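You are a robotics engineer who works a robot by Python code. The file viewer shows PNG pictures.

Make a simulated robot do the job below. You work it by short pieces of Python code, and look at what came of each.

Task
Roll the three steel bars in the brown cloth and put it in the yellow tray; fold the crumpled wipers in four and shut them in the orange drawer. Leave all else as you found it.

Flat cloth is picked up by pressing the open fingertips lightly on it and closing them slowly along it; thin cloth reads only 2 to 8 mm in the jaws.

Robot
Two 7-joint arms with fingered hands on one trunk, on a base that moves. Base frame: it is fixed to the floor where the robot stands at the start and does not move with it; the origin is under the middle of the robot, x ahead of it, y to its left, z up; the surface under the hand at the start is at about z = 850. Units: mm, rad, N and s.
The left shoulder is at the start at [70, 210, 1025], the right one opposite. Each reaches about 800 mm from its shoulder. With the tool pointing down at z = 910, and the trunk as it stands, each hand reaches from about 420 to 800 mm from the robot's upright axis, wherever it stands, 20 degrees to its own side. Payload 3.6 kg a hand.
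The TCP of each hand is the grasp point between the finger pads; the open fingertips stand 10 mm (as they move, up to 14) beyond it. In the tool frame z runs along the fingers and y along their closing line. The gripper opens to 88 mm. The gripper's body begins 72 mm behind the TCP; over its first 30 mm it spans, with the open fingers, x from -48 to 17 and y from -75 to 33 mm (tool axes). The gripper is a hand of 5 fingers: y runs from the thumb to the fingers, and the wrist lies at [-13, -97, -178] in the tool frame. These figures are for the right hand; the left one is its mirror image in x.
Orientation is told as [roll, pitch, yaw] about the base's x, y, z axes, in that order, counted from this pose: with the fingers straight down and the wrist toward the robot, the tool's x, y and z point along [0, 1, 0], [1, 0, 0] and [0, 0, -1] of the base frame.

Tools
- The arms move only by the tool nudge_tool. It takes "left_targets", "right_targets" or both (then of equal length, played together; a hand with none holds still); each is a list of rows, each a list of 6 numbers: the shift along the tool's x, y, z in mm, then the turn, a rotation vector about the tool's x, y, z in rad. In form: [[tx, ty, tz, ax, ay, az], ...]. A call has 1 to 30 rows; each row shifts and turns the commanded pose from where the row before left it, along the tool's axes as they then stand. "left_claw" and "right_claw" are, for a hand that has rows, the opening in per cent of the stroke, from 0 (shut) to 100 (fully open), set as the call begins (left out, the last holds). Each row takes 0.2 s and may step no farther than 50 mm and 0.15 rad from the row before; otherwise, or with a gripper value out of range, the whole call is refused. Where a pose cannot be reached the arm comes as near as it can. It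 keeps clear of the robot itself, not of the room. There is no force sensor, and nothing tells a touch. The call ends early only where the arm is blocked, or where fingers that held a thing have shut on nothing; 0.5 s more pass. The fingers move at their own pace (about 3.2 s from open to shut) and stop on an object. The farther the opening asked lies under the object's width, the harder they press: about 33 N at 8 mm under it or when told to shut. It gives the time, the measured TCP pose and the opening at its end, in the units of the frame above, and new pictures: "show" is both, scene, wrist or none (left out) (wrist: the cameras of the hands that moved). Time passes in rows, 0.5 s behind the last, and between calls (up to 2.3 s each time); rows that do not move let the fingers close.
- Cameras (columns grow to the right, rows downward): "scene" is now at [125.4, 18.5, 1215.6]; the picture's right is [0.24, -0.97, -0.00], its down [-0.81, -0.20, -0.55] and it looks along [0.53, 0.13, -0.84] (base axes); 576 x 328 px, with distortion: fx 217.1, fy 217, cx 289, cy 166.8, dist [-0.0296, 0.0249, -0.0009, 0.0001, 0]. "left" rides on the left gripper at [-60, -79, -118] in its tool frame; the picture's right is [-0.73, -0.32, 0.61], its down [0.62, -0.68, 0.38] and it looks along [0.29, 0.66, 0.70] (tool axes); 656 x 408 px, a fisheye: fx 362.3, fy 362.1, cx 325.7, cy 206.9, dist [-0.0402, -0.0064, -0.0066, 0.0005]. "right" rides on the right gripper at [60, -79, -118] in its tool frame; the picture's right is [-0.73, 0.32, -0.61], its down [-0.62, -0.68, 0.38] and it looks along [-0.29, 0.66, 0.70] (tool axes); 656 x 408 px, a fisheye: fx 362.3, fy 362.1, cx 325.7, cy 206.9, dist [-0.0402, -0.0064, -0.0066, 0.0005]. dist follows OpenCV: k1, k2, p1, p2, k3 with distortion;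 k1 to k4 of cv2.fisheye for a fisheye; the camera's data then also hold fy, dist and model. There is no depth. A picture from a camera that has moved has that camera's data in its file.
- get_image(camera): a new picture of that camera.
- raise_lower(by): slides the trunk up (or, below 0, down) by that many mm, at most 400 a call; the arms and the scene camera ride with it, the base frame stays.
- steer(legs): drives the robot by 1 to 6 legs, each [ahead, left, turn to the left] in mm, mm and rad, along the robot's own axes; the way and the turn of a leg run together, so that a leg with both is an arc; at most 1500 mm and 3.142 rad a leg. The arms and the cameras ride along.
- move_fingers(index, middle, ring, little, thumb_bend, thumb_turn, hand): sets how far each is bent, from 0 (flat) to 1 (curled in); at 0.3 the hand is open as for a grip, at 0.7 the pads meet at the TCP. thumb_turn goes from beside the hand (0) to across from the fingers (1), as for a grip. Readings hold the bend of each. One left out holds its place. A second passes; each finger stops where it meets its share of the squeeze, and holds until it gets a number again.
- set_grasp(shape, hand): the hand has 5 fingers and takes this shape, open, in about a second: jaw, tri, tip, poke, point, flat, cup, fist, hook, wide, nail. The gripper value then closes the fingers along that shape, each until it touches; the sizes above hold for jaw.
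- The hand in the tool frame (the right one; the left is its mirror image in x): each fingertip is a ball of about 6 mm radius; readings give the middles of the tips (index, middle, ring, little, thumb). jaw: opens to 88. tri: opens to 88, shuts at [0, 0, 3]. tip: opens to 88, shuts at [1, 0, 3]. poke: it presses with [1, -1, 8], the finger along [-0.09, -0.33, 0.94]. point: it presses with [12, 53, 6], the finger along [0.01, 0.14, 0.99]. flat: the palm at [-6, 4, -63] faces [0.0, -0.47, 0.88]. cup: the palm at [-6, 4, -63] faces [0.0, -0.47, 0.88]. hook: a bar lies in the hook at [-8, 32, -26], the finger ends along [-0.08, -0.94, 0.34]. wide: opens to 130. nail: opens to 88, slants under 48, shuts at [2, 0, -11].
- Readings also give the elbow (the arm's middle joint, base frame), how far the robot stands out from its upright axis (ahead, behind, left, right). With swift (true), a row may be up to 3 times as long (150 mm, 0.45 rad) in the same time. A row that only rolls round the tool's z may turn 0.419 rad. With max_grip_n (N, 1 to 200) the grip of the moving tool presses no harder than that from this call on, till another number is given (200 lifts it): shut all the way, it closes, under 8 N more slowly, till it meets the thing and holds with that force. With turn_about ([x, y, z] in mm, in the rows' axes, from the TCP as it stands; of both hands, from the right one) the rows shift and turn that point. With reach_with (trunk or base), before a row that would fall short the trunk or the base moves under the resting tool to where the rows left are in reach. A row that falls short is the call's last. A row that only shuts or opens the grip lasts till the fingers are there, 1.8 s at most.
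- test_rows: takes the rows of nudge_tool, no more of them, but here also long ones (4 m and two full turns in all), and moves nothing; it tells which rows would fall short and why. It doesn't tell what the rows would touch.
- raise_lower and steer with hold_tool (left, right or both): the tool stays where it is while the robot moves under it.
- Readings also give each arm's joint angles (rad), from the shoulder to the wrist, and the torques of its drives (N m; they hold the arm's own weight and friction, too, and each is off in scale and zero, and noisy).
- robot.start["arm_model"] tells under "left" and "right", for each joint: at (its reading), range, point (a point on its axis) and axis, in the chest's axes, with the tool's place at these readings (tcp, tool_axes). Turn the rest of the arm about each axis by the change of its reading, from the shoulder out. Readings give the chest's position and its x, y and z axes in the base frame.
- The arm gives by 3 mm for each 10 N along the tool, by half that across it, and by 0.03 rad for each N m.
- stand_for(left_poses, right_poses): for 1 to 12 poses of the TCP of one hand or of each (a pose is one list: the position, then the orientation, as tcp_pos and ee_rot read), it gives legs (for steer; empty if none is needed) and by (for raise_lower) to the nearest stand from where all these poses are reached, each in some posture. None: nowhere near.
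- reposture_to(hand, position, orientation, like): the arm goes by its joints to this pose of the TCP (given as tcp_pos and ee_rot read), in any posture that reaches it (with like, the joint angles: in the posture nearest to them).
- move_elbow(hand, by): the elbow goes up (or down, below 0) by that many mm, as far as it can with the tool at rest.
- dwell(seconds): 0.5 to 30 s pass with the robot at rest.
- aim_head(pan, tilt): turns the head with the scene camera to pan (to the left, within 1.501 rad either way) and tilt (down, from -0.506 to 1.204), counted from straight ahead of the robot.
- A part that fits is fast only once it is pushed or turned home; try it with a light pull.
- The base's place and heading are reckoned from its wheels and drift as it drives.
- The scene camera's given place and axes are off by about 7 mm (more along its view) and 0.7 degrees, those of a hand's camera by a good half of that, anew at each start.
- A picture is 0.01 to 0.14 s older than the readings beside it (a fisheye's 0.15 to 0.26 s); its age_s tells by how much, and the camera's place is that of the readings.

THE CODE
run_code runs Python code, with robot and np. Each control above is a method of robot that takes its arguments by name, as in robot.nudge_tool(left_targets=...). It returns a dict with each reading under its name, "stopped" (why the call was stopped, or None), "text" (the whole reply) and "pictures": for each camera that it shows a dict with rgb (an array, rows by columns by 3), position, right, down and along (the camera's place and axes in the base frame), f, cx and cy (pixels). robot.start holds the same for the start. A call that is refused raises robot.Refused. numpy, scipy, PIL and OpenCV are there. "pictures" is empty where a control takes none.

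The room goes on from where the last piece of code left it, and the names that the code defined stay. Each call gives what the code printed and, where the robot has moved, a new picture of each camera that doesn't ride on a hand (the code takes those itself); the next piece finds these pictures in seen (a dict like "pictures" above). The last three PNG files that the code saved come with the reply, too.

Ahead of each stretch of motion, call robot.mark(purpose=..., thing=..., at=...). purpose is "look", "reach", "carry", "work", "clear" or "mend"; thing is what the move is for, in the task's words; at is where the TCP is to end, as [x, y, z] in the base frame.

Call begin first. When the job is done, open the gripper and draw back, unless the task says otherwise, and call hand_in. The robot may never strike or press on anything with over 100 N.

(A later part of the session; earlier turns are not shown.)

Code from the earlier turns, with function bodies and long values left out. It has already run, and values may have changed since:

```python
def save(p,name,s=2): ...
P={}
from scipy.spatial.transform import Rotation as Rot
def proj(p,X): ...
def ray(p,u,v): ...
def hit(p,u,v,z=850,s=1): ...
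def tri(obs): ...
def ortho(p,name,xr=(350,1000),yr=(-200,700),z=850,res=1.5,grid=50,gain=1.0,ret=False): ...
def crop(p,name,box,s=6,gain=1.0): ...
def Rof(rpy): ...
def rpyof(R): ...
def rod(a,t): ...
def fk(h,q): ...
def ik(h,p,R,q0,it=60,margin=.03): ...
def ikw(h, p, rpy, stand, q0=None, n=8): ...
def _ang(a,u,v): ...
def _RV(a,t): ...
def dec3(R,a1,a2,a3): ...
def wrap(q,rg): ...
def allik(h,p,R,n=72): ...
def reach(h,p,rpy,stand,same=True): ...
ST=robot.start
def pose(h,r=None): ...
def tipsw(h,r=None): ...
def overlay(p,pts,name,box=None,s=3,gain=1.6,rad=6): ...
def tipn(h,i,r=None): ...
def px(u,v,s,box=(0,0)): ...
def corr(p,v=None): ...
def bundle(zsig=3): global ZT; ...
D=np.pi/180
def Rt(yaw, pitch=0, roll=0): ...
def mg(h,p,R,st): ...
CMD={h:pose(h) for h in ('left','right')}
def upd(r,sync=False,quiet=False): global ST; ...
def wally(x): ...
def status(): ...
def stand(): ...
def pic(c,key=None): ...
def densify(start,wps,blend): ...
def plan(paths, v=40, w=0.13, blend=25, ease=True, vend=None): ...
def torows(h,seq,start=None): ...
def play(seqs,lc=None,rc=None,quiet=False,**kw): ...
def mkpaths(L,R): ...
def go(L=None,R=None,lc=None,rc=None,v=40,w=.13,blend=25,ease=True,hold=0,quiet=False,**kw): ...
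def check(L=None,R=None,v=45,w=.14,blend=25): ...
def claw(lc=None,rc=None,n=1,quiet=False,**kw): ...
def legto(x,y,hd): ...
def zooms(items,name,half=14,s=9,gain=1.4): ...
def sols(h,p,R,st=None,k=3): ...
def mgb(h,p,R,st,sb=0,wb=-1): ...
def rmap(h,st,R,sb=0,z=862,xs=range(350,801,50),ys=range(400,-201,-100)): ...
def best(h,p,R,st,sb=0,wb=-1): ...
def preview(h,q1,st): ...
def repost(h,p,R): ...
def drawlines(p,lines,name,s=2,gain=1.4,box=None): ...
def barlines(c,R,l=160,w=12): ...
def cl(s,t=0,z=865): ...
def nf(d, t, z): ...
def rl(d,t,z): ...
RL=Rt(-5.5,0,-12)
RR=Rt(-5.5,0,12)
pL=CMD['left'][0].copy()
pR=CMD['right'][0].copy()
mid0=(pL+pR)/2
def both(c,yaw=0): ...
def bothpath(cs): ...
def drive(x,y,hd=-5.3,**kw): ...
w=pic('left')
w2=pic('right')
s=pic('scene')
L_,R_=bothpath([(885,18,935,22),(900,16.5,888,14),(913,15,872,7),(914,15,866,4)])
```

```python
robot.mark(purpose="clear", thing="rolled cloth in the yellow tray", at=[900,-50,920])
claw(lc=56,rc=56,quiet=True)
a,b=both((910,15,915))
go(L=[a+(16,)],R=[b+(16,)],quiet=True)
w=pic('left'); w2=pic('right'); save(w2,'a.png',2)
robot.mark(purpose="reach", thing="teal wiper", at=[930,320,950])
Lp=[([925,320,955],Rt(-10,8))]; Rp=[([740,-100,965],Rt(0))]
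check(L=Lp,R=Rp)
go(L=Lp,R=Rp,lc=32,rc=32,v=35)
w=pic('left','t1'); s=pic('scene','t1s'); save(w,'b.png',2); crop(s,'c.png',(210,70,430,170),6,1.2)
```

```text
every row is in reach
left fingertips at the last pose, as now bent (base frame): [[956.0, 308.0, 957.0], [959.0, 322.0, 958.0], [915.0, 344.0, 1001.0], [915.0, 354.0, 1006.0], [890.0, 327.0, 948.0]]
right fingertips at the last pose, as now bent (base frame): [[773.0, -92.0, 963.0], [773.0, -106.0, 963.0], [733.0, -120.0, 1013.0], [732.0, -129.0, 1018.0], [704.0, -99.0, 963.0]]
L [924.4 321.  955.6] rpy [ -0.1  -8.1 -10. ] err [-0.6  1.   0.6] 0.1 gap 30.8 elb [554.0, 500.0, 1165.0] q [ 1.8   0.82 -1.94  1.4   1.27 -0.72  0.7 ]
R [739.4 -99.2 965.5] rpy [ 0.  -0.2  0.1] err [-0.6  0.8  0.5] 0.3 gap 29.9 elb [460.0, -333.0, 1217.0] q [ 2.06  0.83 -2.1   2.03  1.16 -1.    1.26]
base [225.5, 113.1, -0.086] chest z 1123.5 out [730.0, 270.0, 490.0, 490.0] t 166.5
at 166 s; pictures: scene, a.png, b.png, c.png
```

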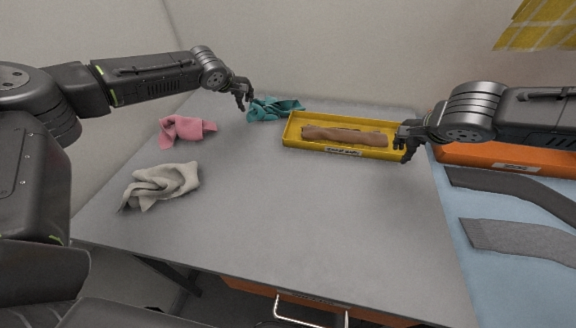

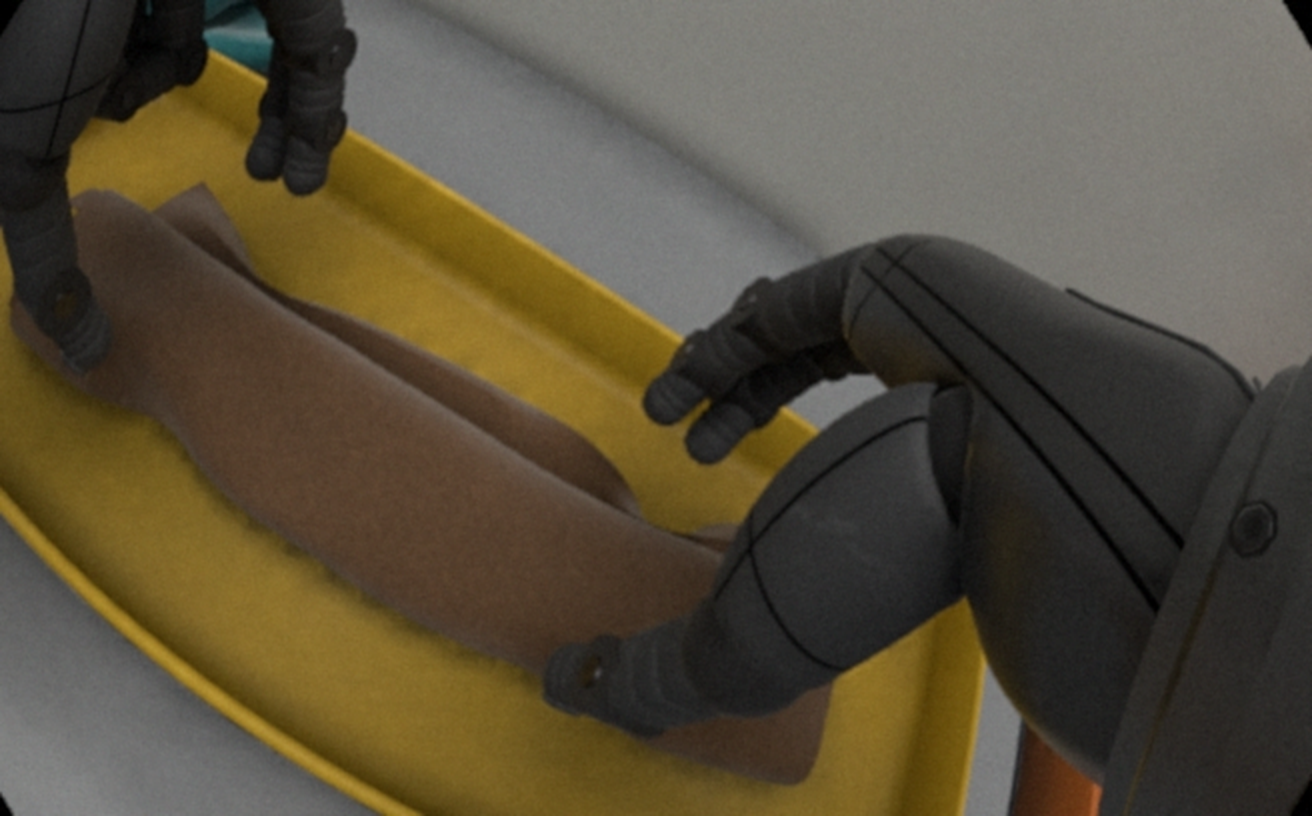

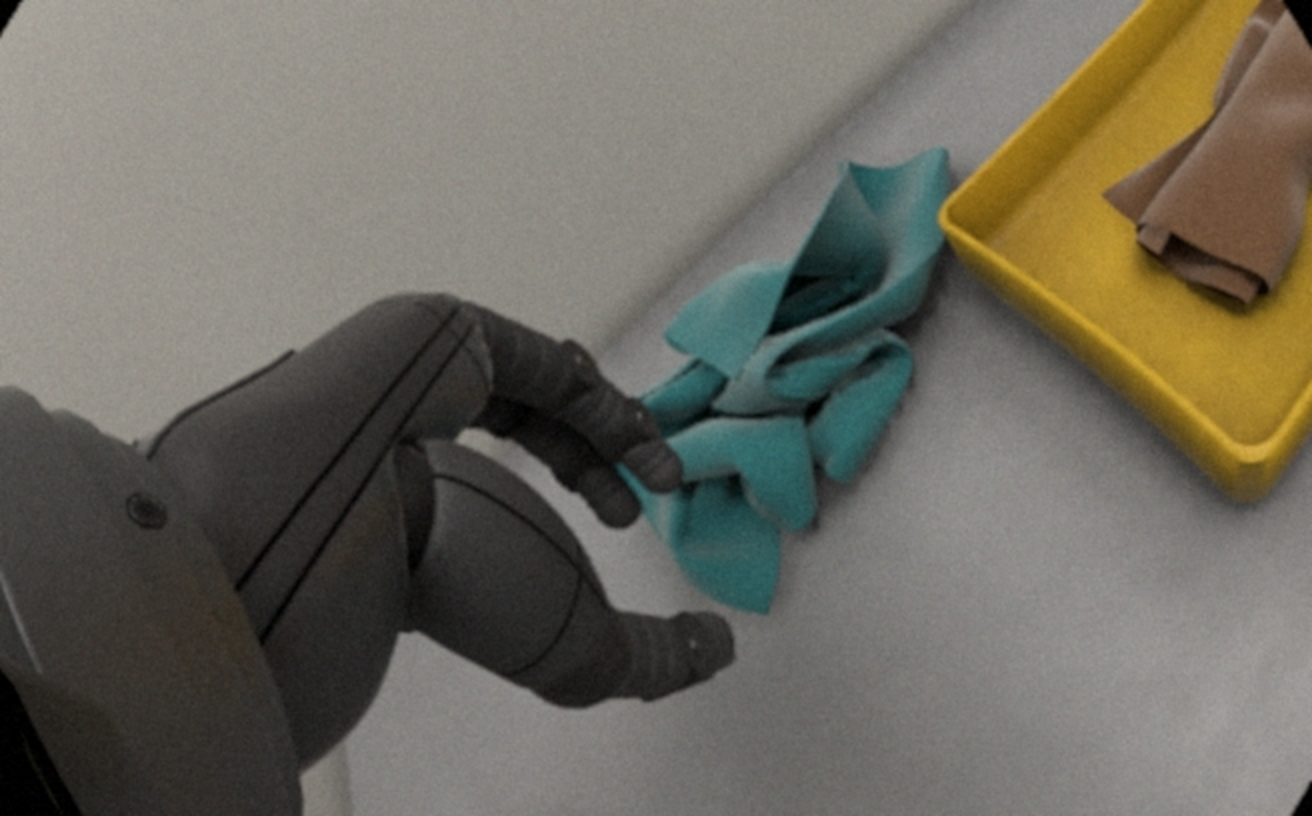

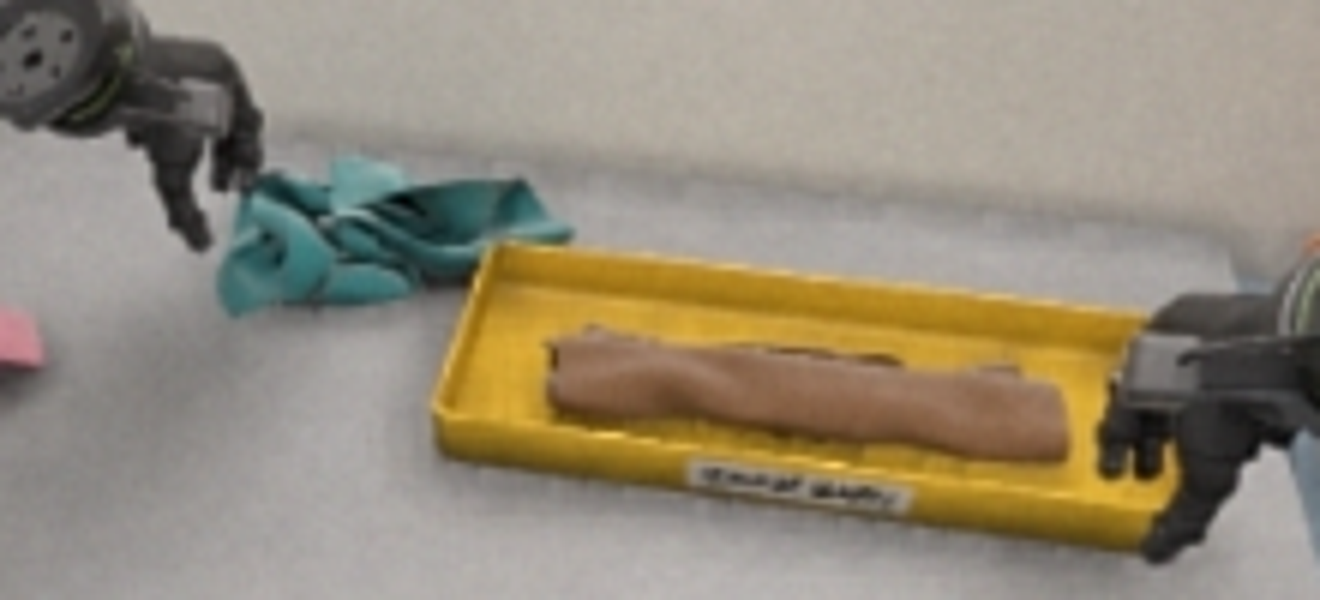

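```python
ortho(w,'a.png',xr=(930,1130),yr=(130,400),z=853,res=5,grid=20,gain=1.6);
crop(w,'b.png',(290,60,490,320),5,1.8)
print(hit(w,767,613,853,2), tri([(w,767,613,2),(s,(210+234/6),(70+318/6),1)]))
print(tri([(w,735,378,2),(s,(210+332/6),(70+214/6),1)]),tri([(w,848,160,2),(s,(210+525/6),(70+179/6),1)]),tri([(w,945,150,2),(s,(210+576/6),(70+233/6),1)]))
```

```text
[966.01958189 338.44481038 853.        ] (array([970.3, 339.2, 847.1]), [1.0, 1.0])
(array([1038.2,  287.3,  879.9]), [1.0, 1.0]) (array([1095.9,  174. ,  874.3]), [0.6, 0.6]) (array([1068.6,  138.4,  855.7]), [0.5, 0.5])
at 166 s; pictures: a.png, b.png
```

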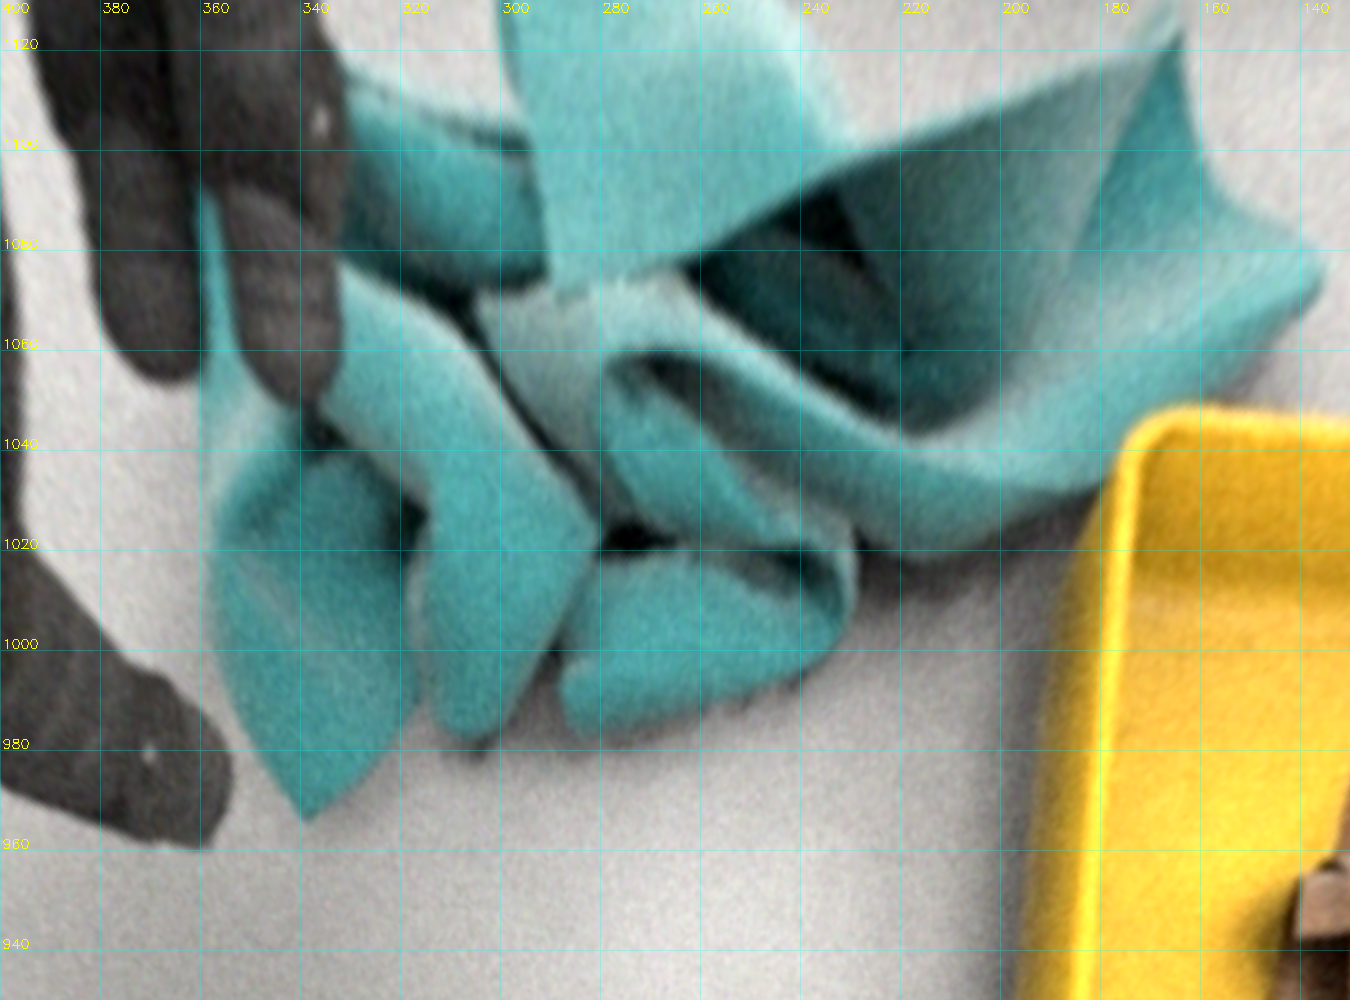

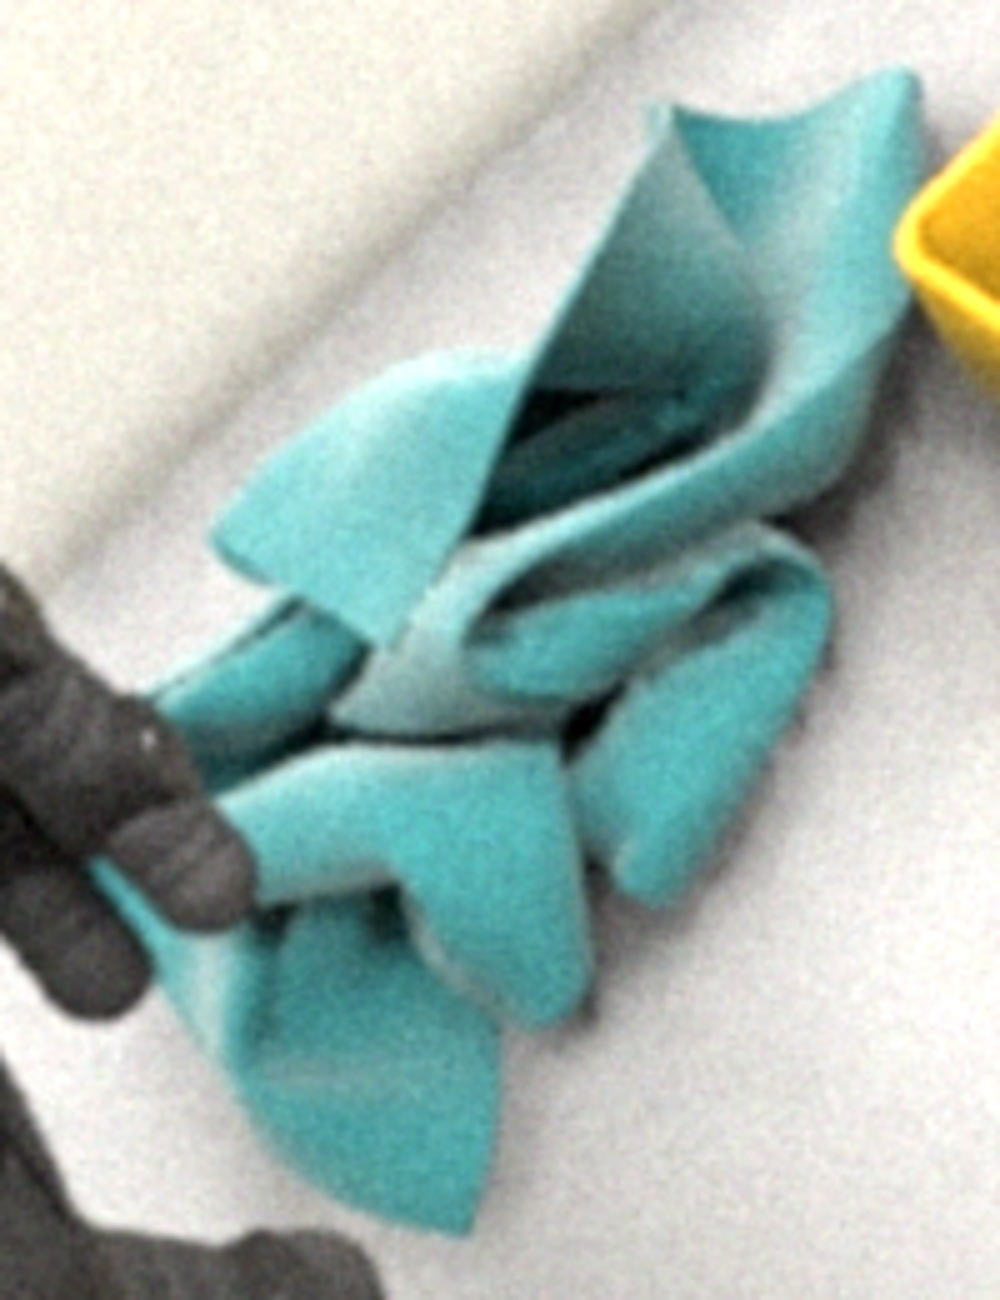

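```python
def uv_(yaw): return np.array([np.cos(yaw*D),np.sin(yaw*D),0])
ZP={'left':858.7,'right':858.0}
def tips(h): return np.array(ST[h+'_fingertips'])[[0,1,4]].tolist()
def pinch(h,p,yaw,gap=30,move=+1,R=None,z=None,n=20,over=22,vin=20):
    # p: TCP xy at touch-down; move=+1: the thumb sweeps and the fingers stand, -1: the fingers sweep, 0: both
    R=Rt(yaw) if R is None else R; p0=np.array([p[0],p[1],z or ZP[h]]); k='L' if h=='left' else 'R'; c='lc' if h=='left' else 'rc'
    go(**{k:[(p0+[0,0,over],R,vin),(p0+[0,0,8],R,10),(p0,R,4.5)],c:gap},blend=8,quiet=True)
    print('down',ST[h+'_tcp_pos'],'gap',ST[h+'_finger_gap'])
    go(**{k:[(p0+move*(gap/2-1.5)*uv_(yaw),R)],c:0},v=2.5,ease=False,max_grip_n=n,hold=3 if move else 8,quiet=True)
    print('shut',ST[h+'_tcp_pos'],tips(h))
robot.mark(purpose="reach", thing="corner of the teal wiper", at=[985,335,859])
check(L=[([985,335,890],Rt(-8)),([998,333,859],Rt(-8))])
```

```text
every row is in reach
left fingertips at the last pose, as now bent (base frame): [[1018.0, 324.0, 857.0], [1020.0, 339.0, 857.0], [994.0, 355.0, 906.0], [994.0, 365.0, 912.0], [975.0, 337.0, 857.0]]
at 166 s; pictures: scene
```

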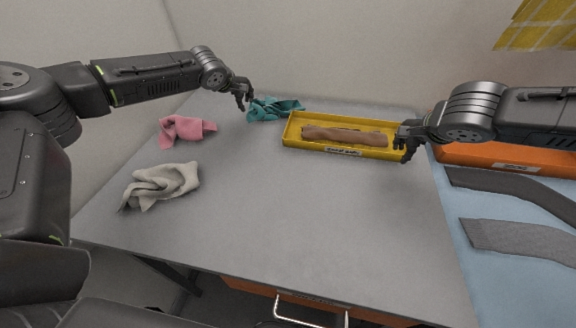

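```python
pinch('left',(986,335),-8,gap=30,move=0.4,over=30,vin=25)
robot.mark(purpose="carry", thing="teal wiper", at=[970,338,900])
go(L=[([988,335,875],None,8),([970,338,900],None,12)])
w=pic('left'); s=pic('scene'); save(w,'a.png',2); crop(s,'b.png',(200,60,330,140),9,1.2)
```

```text
down [986.0, 335.8, 861.6] gap 29.7
shut [991.6, 335.2, 863.1] [[-7.2, 3.4, 4.2], [6.7, 3.6, 5.0], [-0.3, -5.6, 4.6]]
L [969.2 339.  900.5] rpy [ 0.   0.  -7.9] err [-0.8  1.   0.5] 0.1 gap 0.0 elb [593.0, 439.0, 1130.0] q [ 1.63  0.6  -1.89  0.9   1.6  -0.75  0.32]
R [739.  -99.1 965.9] rpy [ 0.  -0.1  0.1] err [-1.   0.9  0.9] 0.2 gap 29.9 elb [460.0, -333.0, 1217.0] q [ 2.06  0.83 -2.1   2.03  1.16 -1.    1.26]
base [225.5, 113.1, -0.086] chest z 1123.5 out [760.0, 270.0, 430.0, 490.0] t 172.2
at 172 s; pictures: scene, a.png, b.png
```

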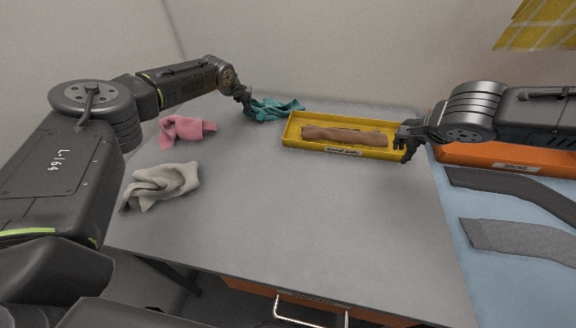

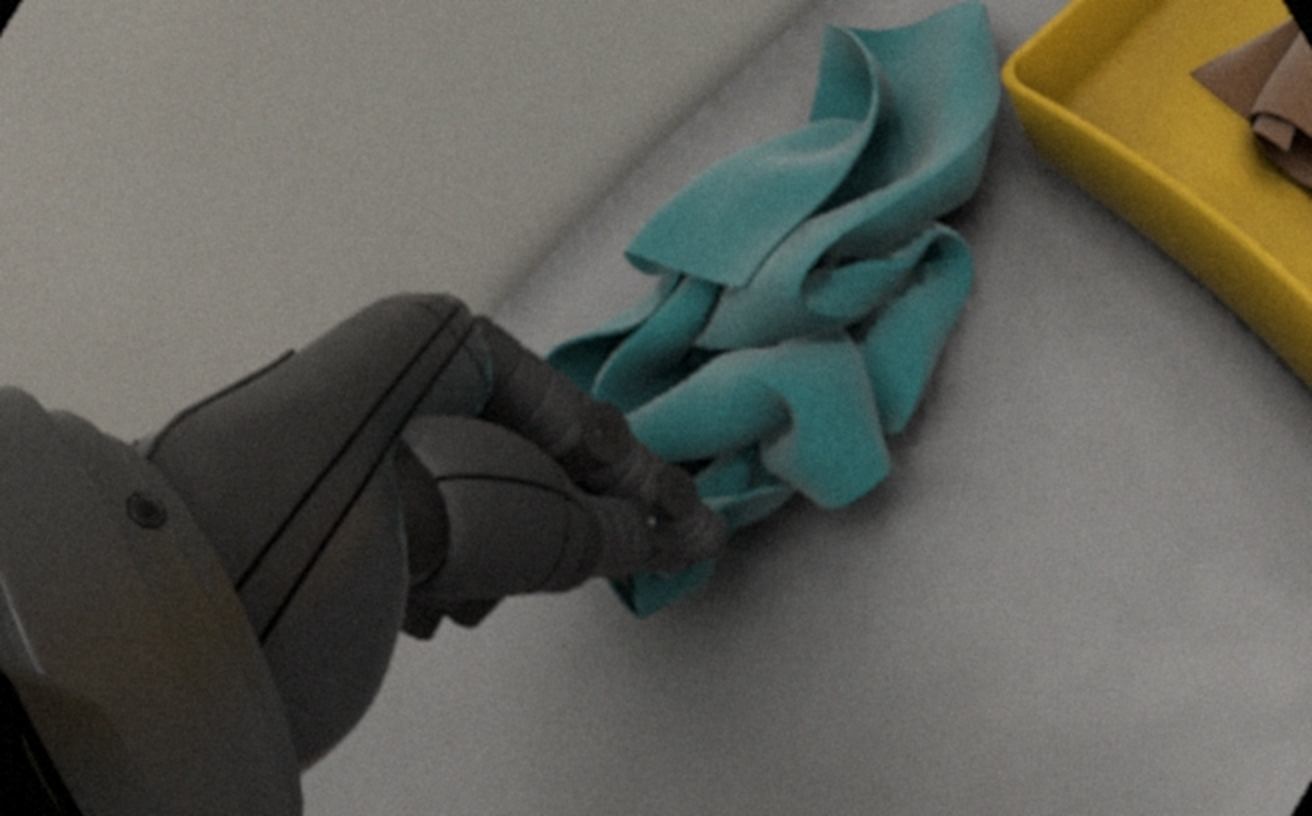

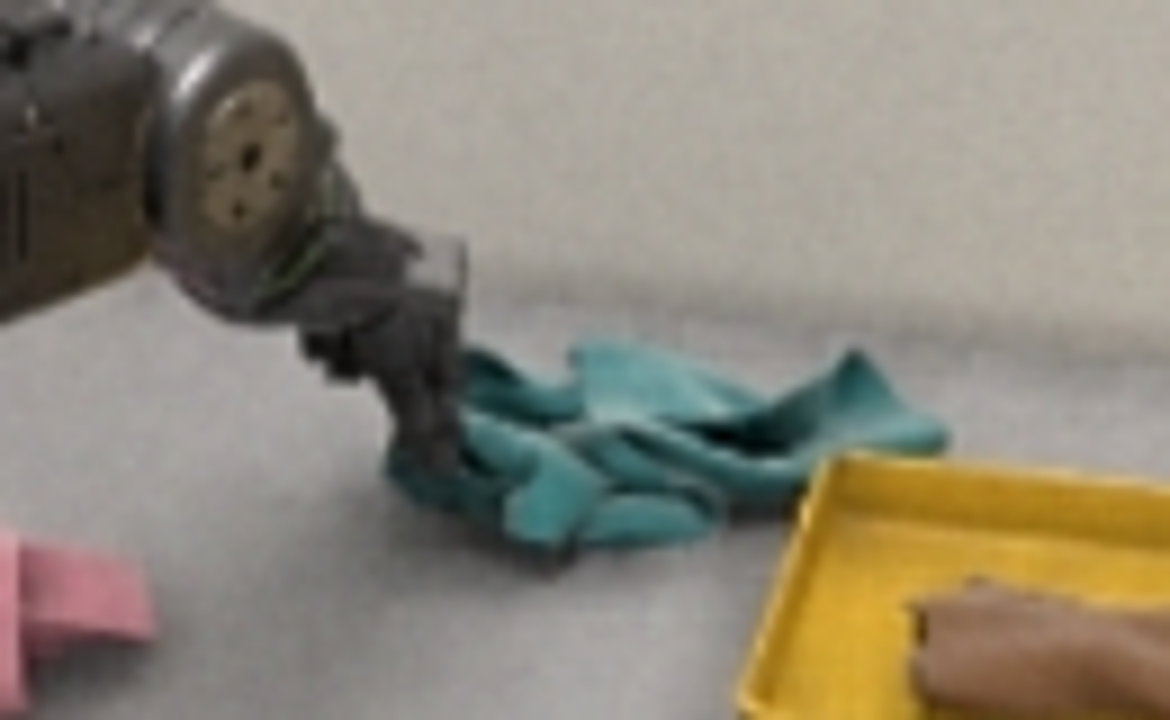

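```python
print(tips('left'),ST['left_bend'])
w2=pic('right'); save(w2,'a.png',2); crop(w,'b.png',(270,190,430,330),7,2.2)
```

```text
[[-8.9, 0.0, 2.8], [8.1, 2.2, 3.3], [-2.2, 2.8, 2.4]] [0.71, 0.71, 1.0, 1.0, 0.7, 1.0]
at 172 s; pictures: a.png, b.png
```

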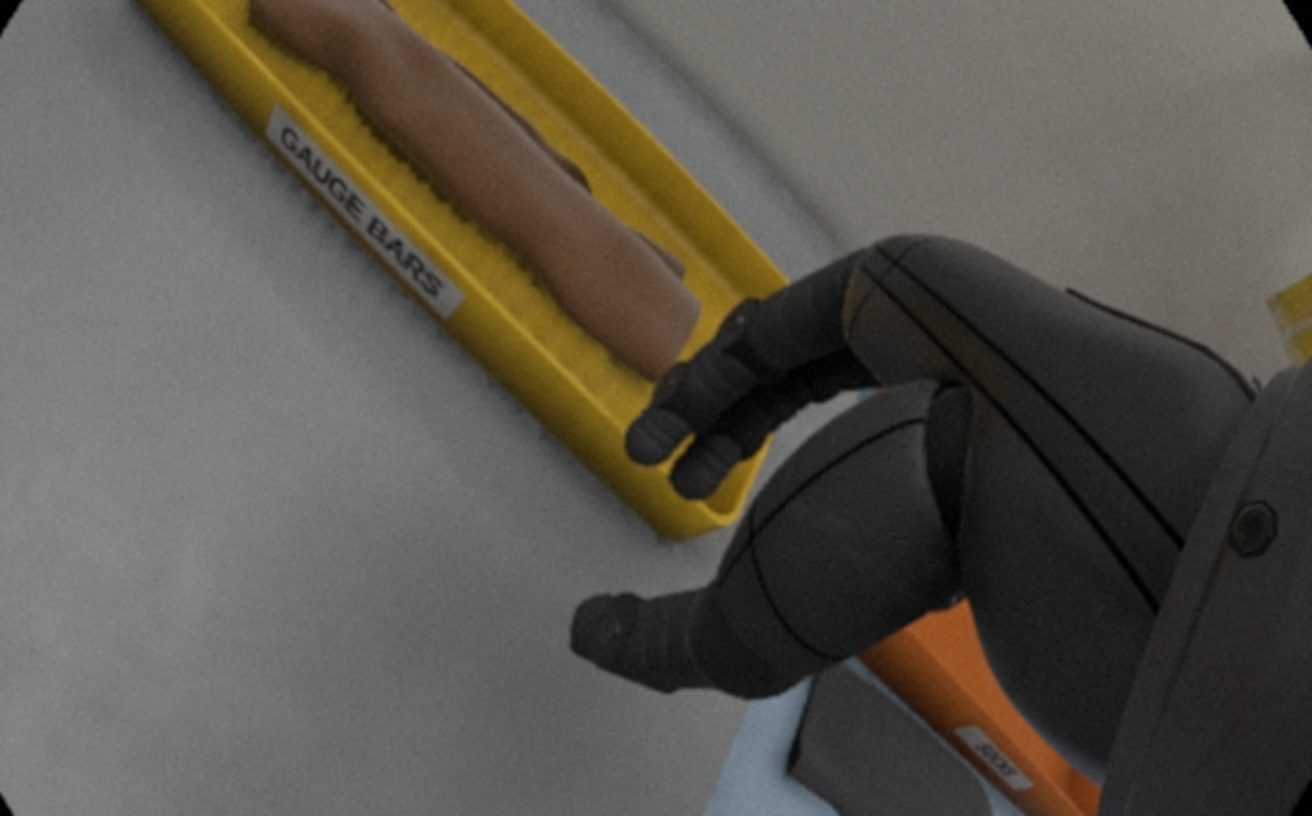

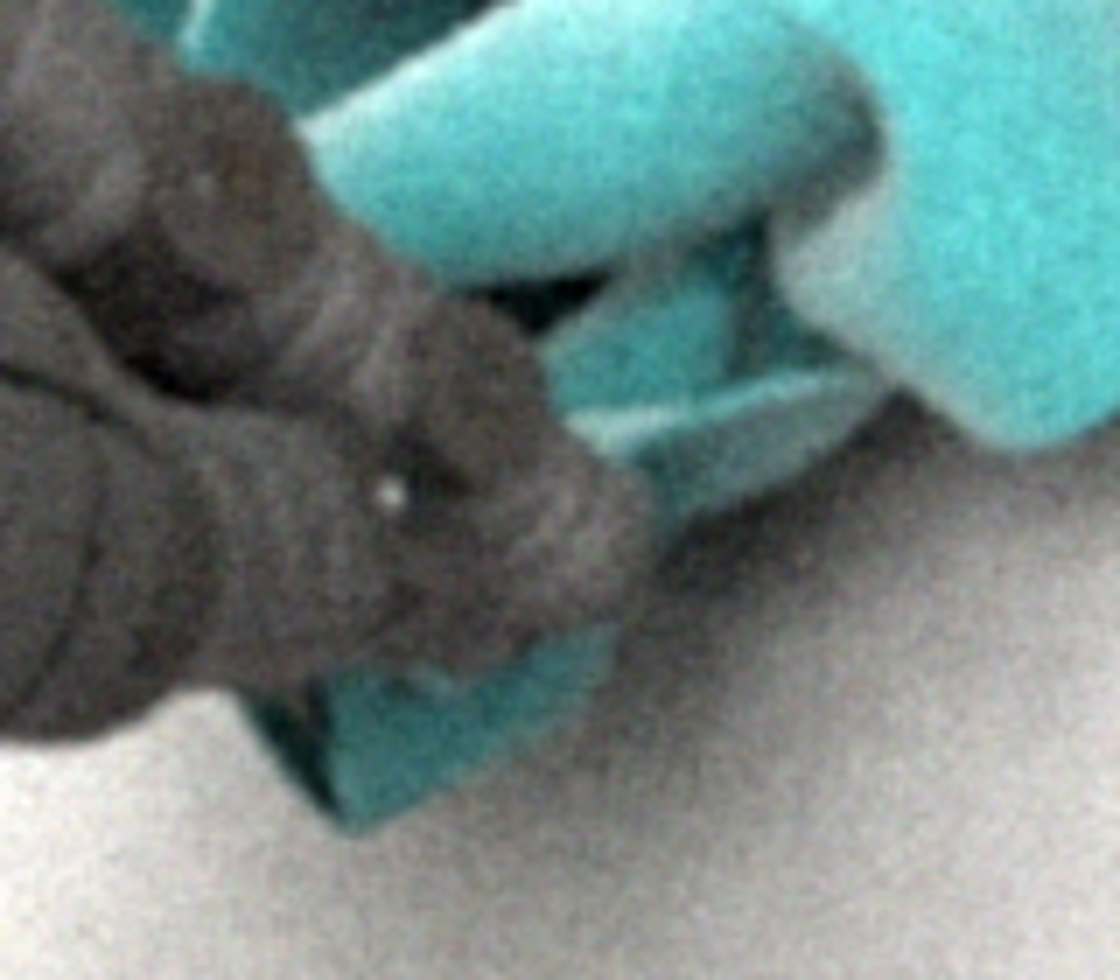

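```python
go(L=[([940,335,960],None,16)])
print(tips('left'))
w=pic('left'); s=pic('scene'); save(w,'a.png',2); crop(s,'b.png',(200,60,330,140),9,1.2)
```

```text
L [939.5 336.1 960.8] rpy [ 0.1  0.  -7.9] err [-0.5  1.1  0.8] 0.1 gap 0.0 elb [572.0, 473.0, 1165.0] q [ 1.78  0.72 -1.9   1.16  1.51 -0.86  0.46]
R [739. -99. 966.] rpy [ 0.  -0.1  0.2] err [-1.  1.  1.] 0.2 gap 29.9 elb [460.0, -332.0, 1217.0] q [ 2.06  0.83 -2.1   2.03  1.16 -1.    1.26]
base [225.5, 113.1, -0.086] chest z 1123.5 out [730.0, 270.0, 460.0, 490.0] t 173.9
[[-10.0, -0.7, 2.6], [7.3, 0.3, 2.8], [-2.2, 3.6, 1.3]]
at 174 s; pictures: scene, a.png, b.png
```

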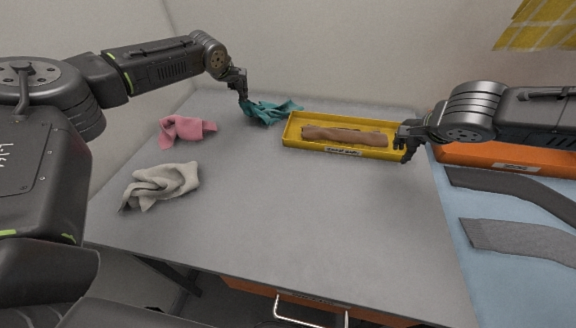

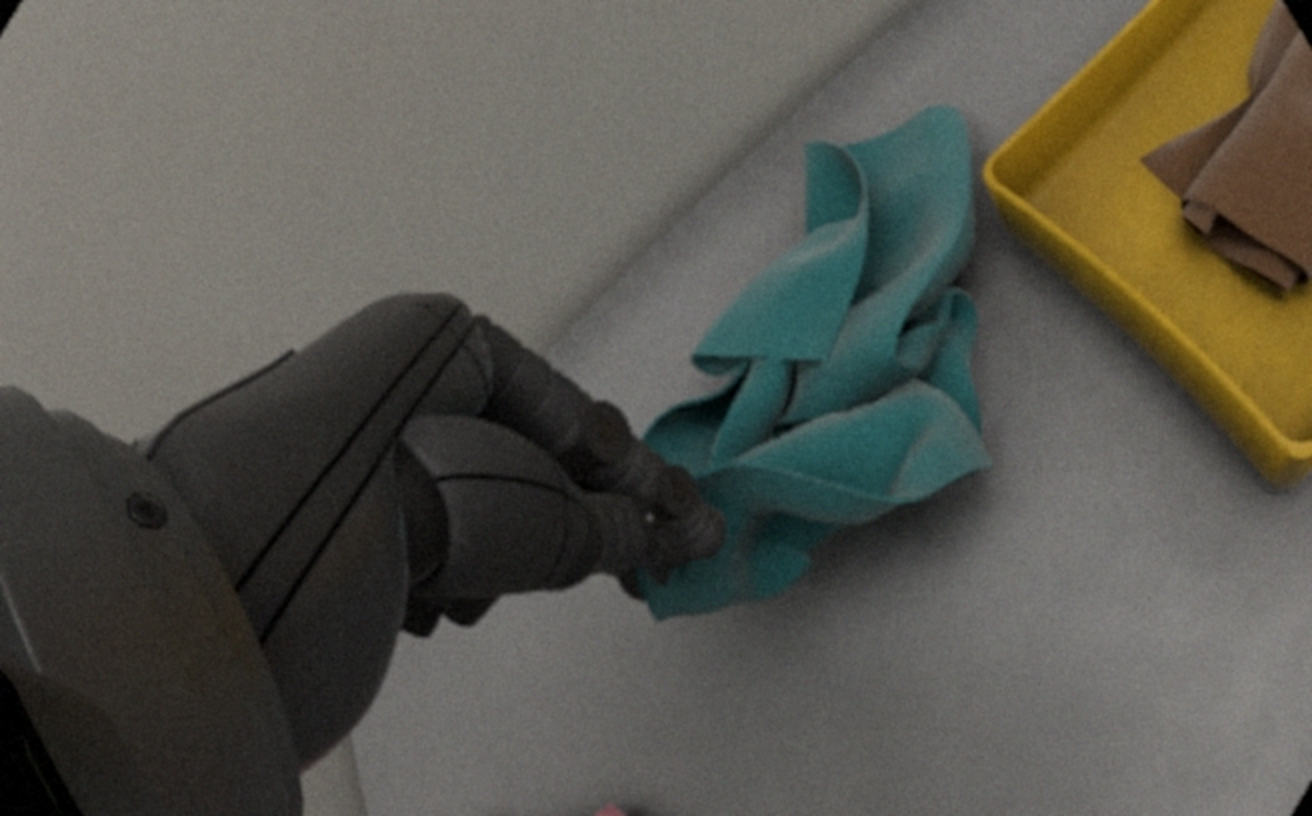

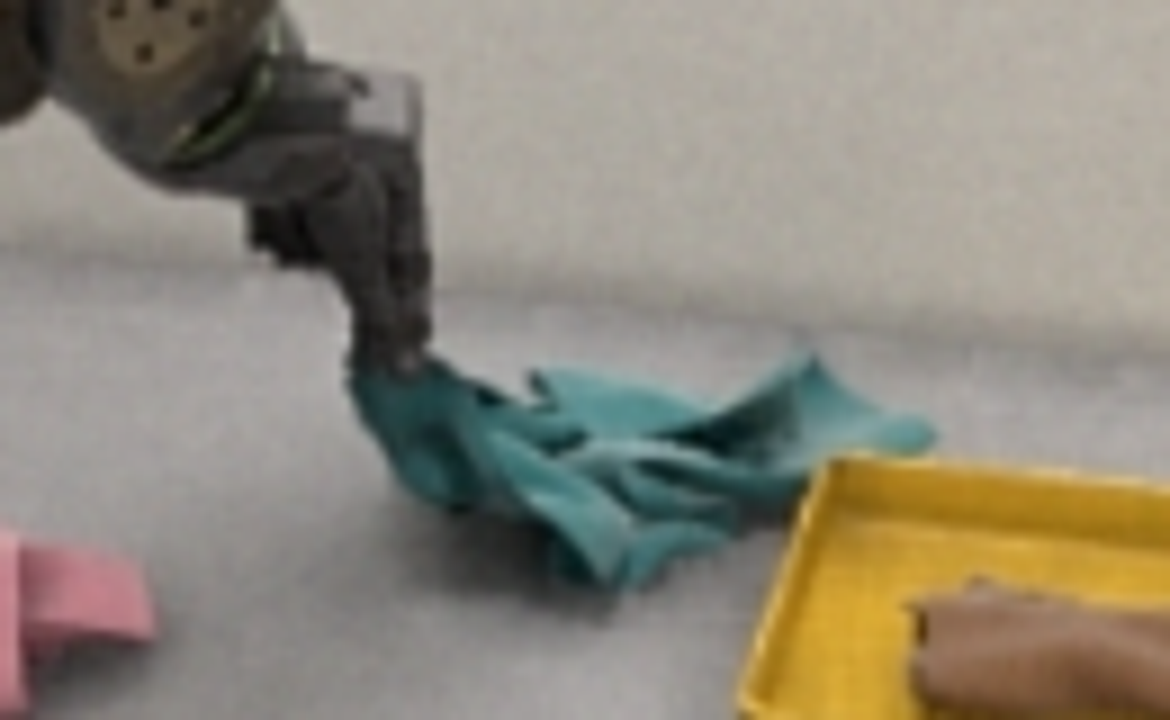

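```python
robot.mark(purpose="carry", thing="teal wiper", at=[640,200,1230])
Lp=[([925,325,1040],Rt(-8,10),20),([820,270,1110],Rt(-20,25),24)]
check(L=Lp)
go(L=Lp,quiet=True)
upd(robot.raise_lower(by=130),sync=True,quiet=True)
drive(85,125)
upd(robot.aim_head(pan=0.15,tilt=0.72),quiet=True)
print(tips('left'))
s=pic('scene'); w=pic('left'); w2=pic('right'); save(s,'a.png',2.5); save(w,'b.png',2); save(w2,'c.png',2)
```

```text
every row is in reach
left fingertips at the last pose, as now bent (base frame): [[816.0, 261.0, 1108.0], [822.0, 278.0, 1108.0], [800.0, 299.0, 1159.0], [802.0, 309.0, 1163.0], [822.0, 267.0, 1112.0]]
L [ 681.6  279.7 1240.9] rpy [  0.2 -24.9 -20.5] err [0. 0. 0.] 0.0 gap 0.0 elb [343.0, 571.0, 1331.0] q [ 2.11  1.1  -1.86  2.    1.1  -0.82  0.9 ]
R [ 599.3  -89.8 1096.1] rpy [ 0.  -0.2 -0.2] err [0. 0. 0.] 0.0 gap 29.9 elb [319.0, -321.0, 1350.0] q [ 2.08  0.83 -2.12  2.03  1.16 -0.99  1.27]
base [83.2, 126.3, -0.097] chest z 1253.5 out [600.0, 270.0, 540.0, 490.0] t 181.5
[[-10.0, -0.7, 2.6], [7.3, 0.3, 2.8], [-2.2, 3.6, 1.3]]
at 184 s; pictures: scene, a.png, b.png, c.png
```

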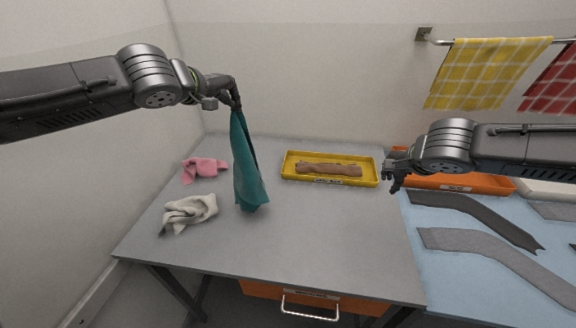

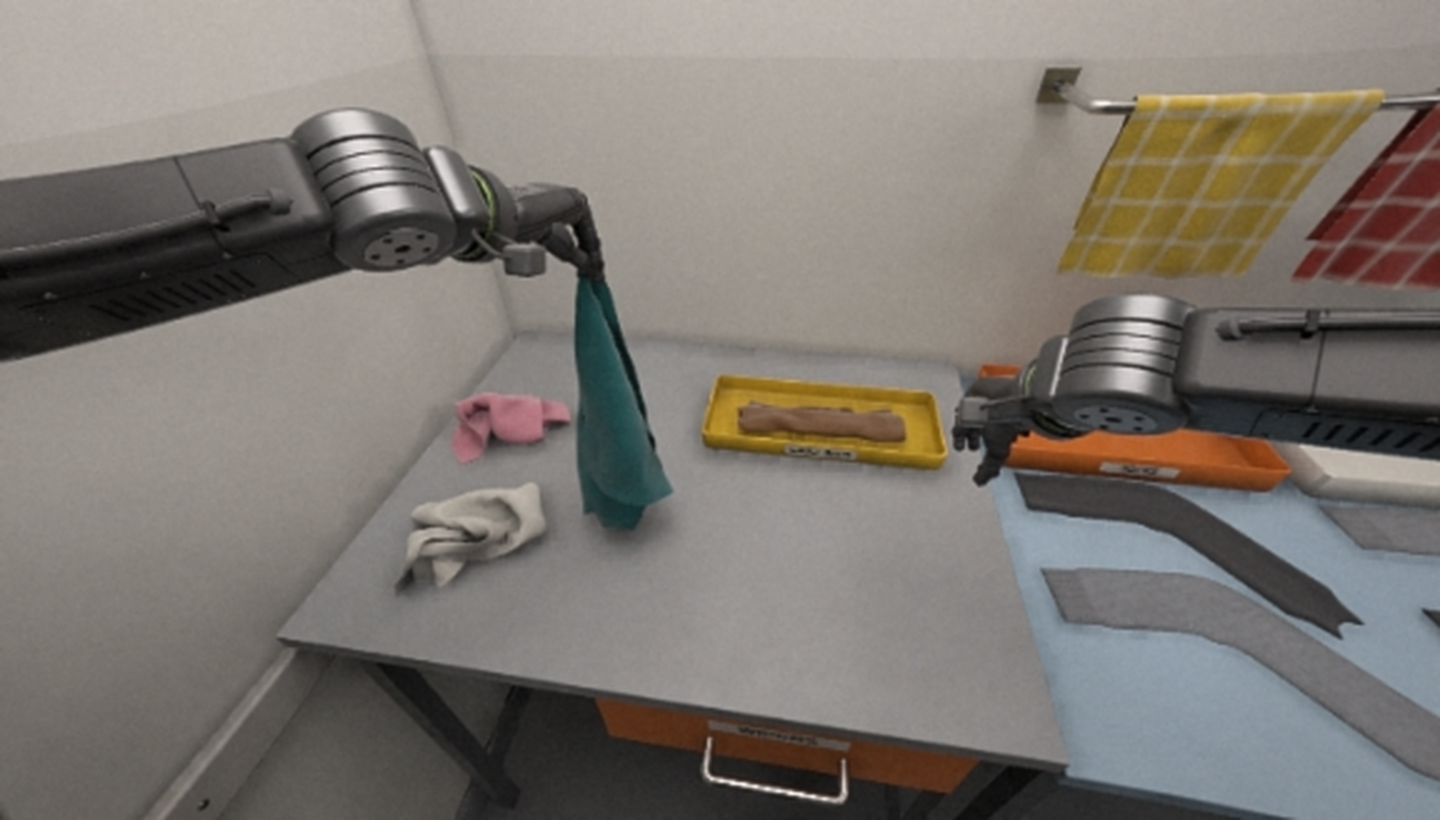

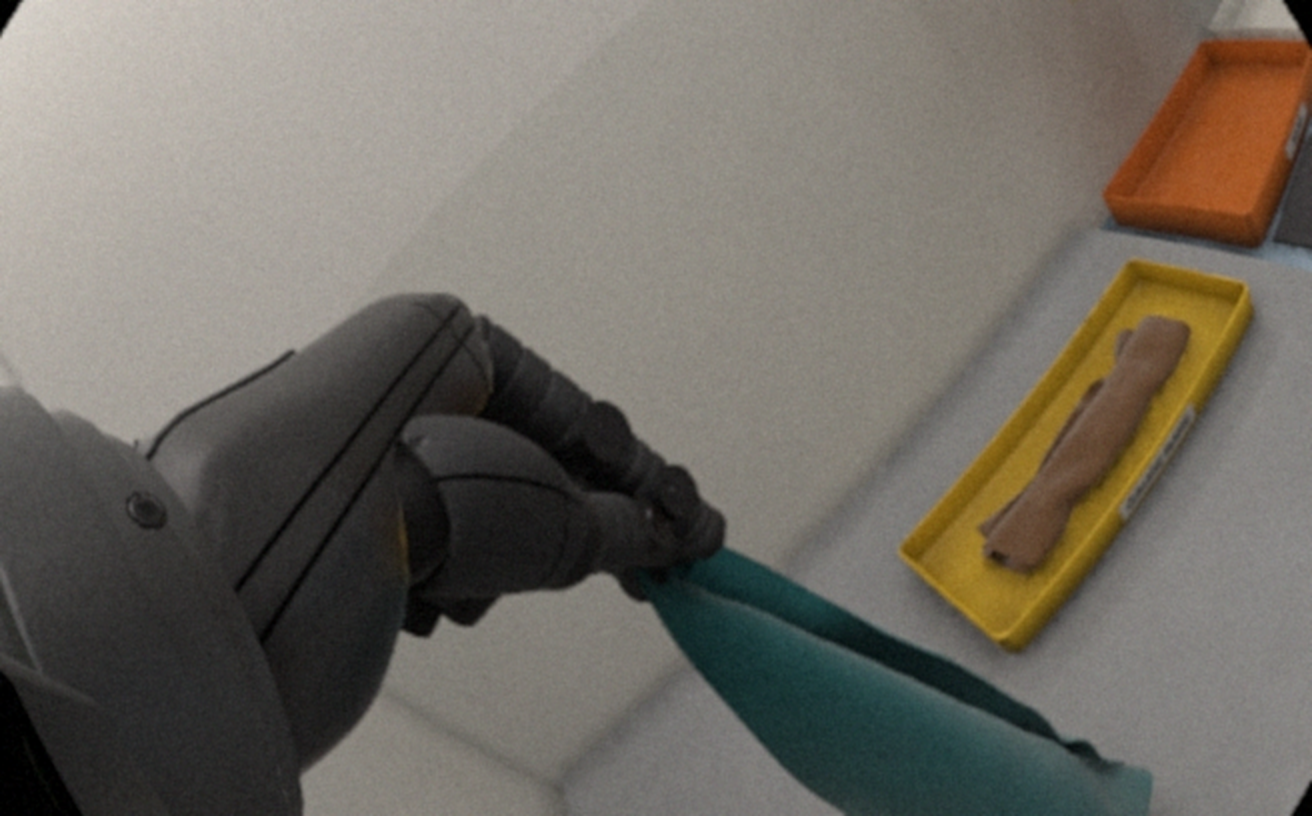

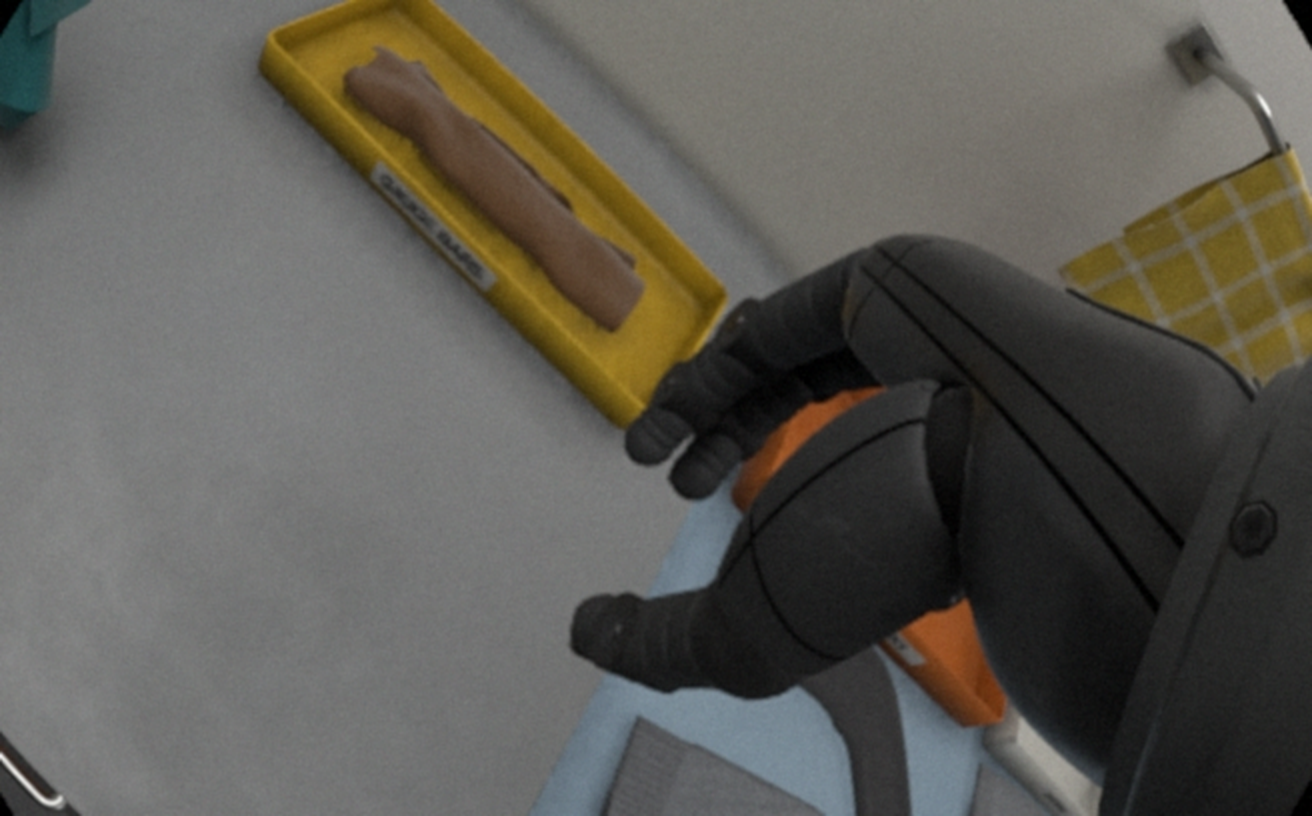

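```python
def campose(h,x,R):
    p=P['l2'] if h=='left' else P['r2']; c=corr(p); x0,R0_=pose(h,p['st']); T=R@R0_.T; q=dict(c)
    q.update(position=x+T@(c['position']-x0),right=T@c['right'],down=T@c['down'],along=T@c['along']); return q
xr_=np.array([540,40,1000.]); Rr=Rt(65,35)
print(proj(campose('right',xr_,Rr),[[610,190,1240],[610,190,1100],[610,140,980],[610,190,980],[610,190,880]]).round(0))
Lp=[([610,190,1250],Rt(-25,25))]; Rp=[(xr_,Rr)]
check(L=Lp,R=Rp)
```

```text
[[489. -14.]
 [391.  82.]
 [313. 221.]
 [292. 185.]
 [222. 263.]]
every row is in reach
left fingertips at the last pose, as now bent (base frame): [[607.0, 180.0, 1247.0], [614.0, 196.0, 1247.0], [594.0, 220.0, 1298.0], [597.0, 230.0, 1302.0], [612.0, 186.0, 1251.0]]
right fingertips at the last pose, as now bent (base frame): [[542.0, 61.0, 1009.0], [555.0, 54.0, 1010.0], [546.0, 2.0, 1034.0], [553.0, -6.0, 1038.0], [534.0, 24.0, 984.0]]
at 186 s; pictures: scene
```

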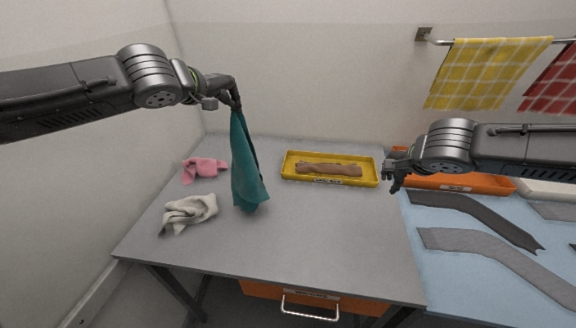

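```python
robot.mark(purpose="reach", thing="second corner of the teal wiper", at=list(xr_))
upd(robot.set_grasp(shape='tip',hand='right'),quiet=True)
go(L=Lp,R=Rp,rc=40,v=25)
upd(robot.dwell(seconds=1),quiet=True)
print(ST['right_fingertips'])
s=pic('scene','t2s'); w2=pic('right','t2r'); crop(s,'a.png',(210,90,370,270),6,1.5); crop(w2,'b.png',(100,0,560,408),3,1.6)
```

```text
L [ 610.   189.4 1250.1] rpy [  0.  -24.9 -24.9] err [ 0.  -0.6  0.1] 0.2 gap 0.0 elb [365.0, 545.0, 1355.0] q [ 2.15  0.97 -1.79  2.22  1.03 -0.98  1.18]
R [539.6  39.1 999.2] rpy [ -0.1 -35.   65.1] err [-0.4 -0.9 -0.8] 0.1 gap 40.7 elb [309.0, -343.0, 1208.0] q [ 1.4   0.94 -1.9   1.98  0.27  0.13  0.96]
base [83.2, 126.3, -0.097] chest z 1252.5 out [540.0, 270.0, 510.0, 510.0] t 190.1
[[-0.6, 26.2, 3.5], [-6.7, -3.3, -40.5], [-20.8, -6.0, -46.8], [-30.9, -7.4, -51.8], [0.6, -27.4, 1.7]]
at 192 s; pictures: scene, a.png, b.png
```

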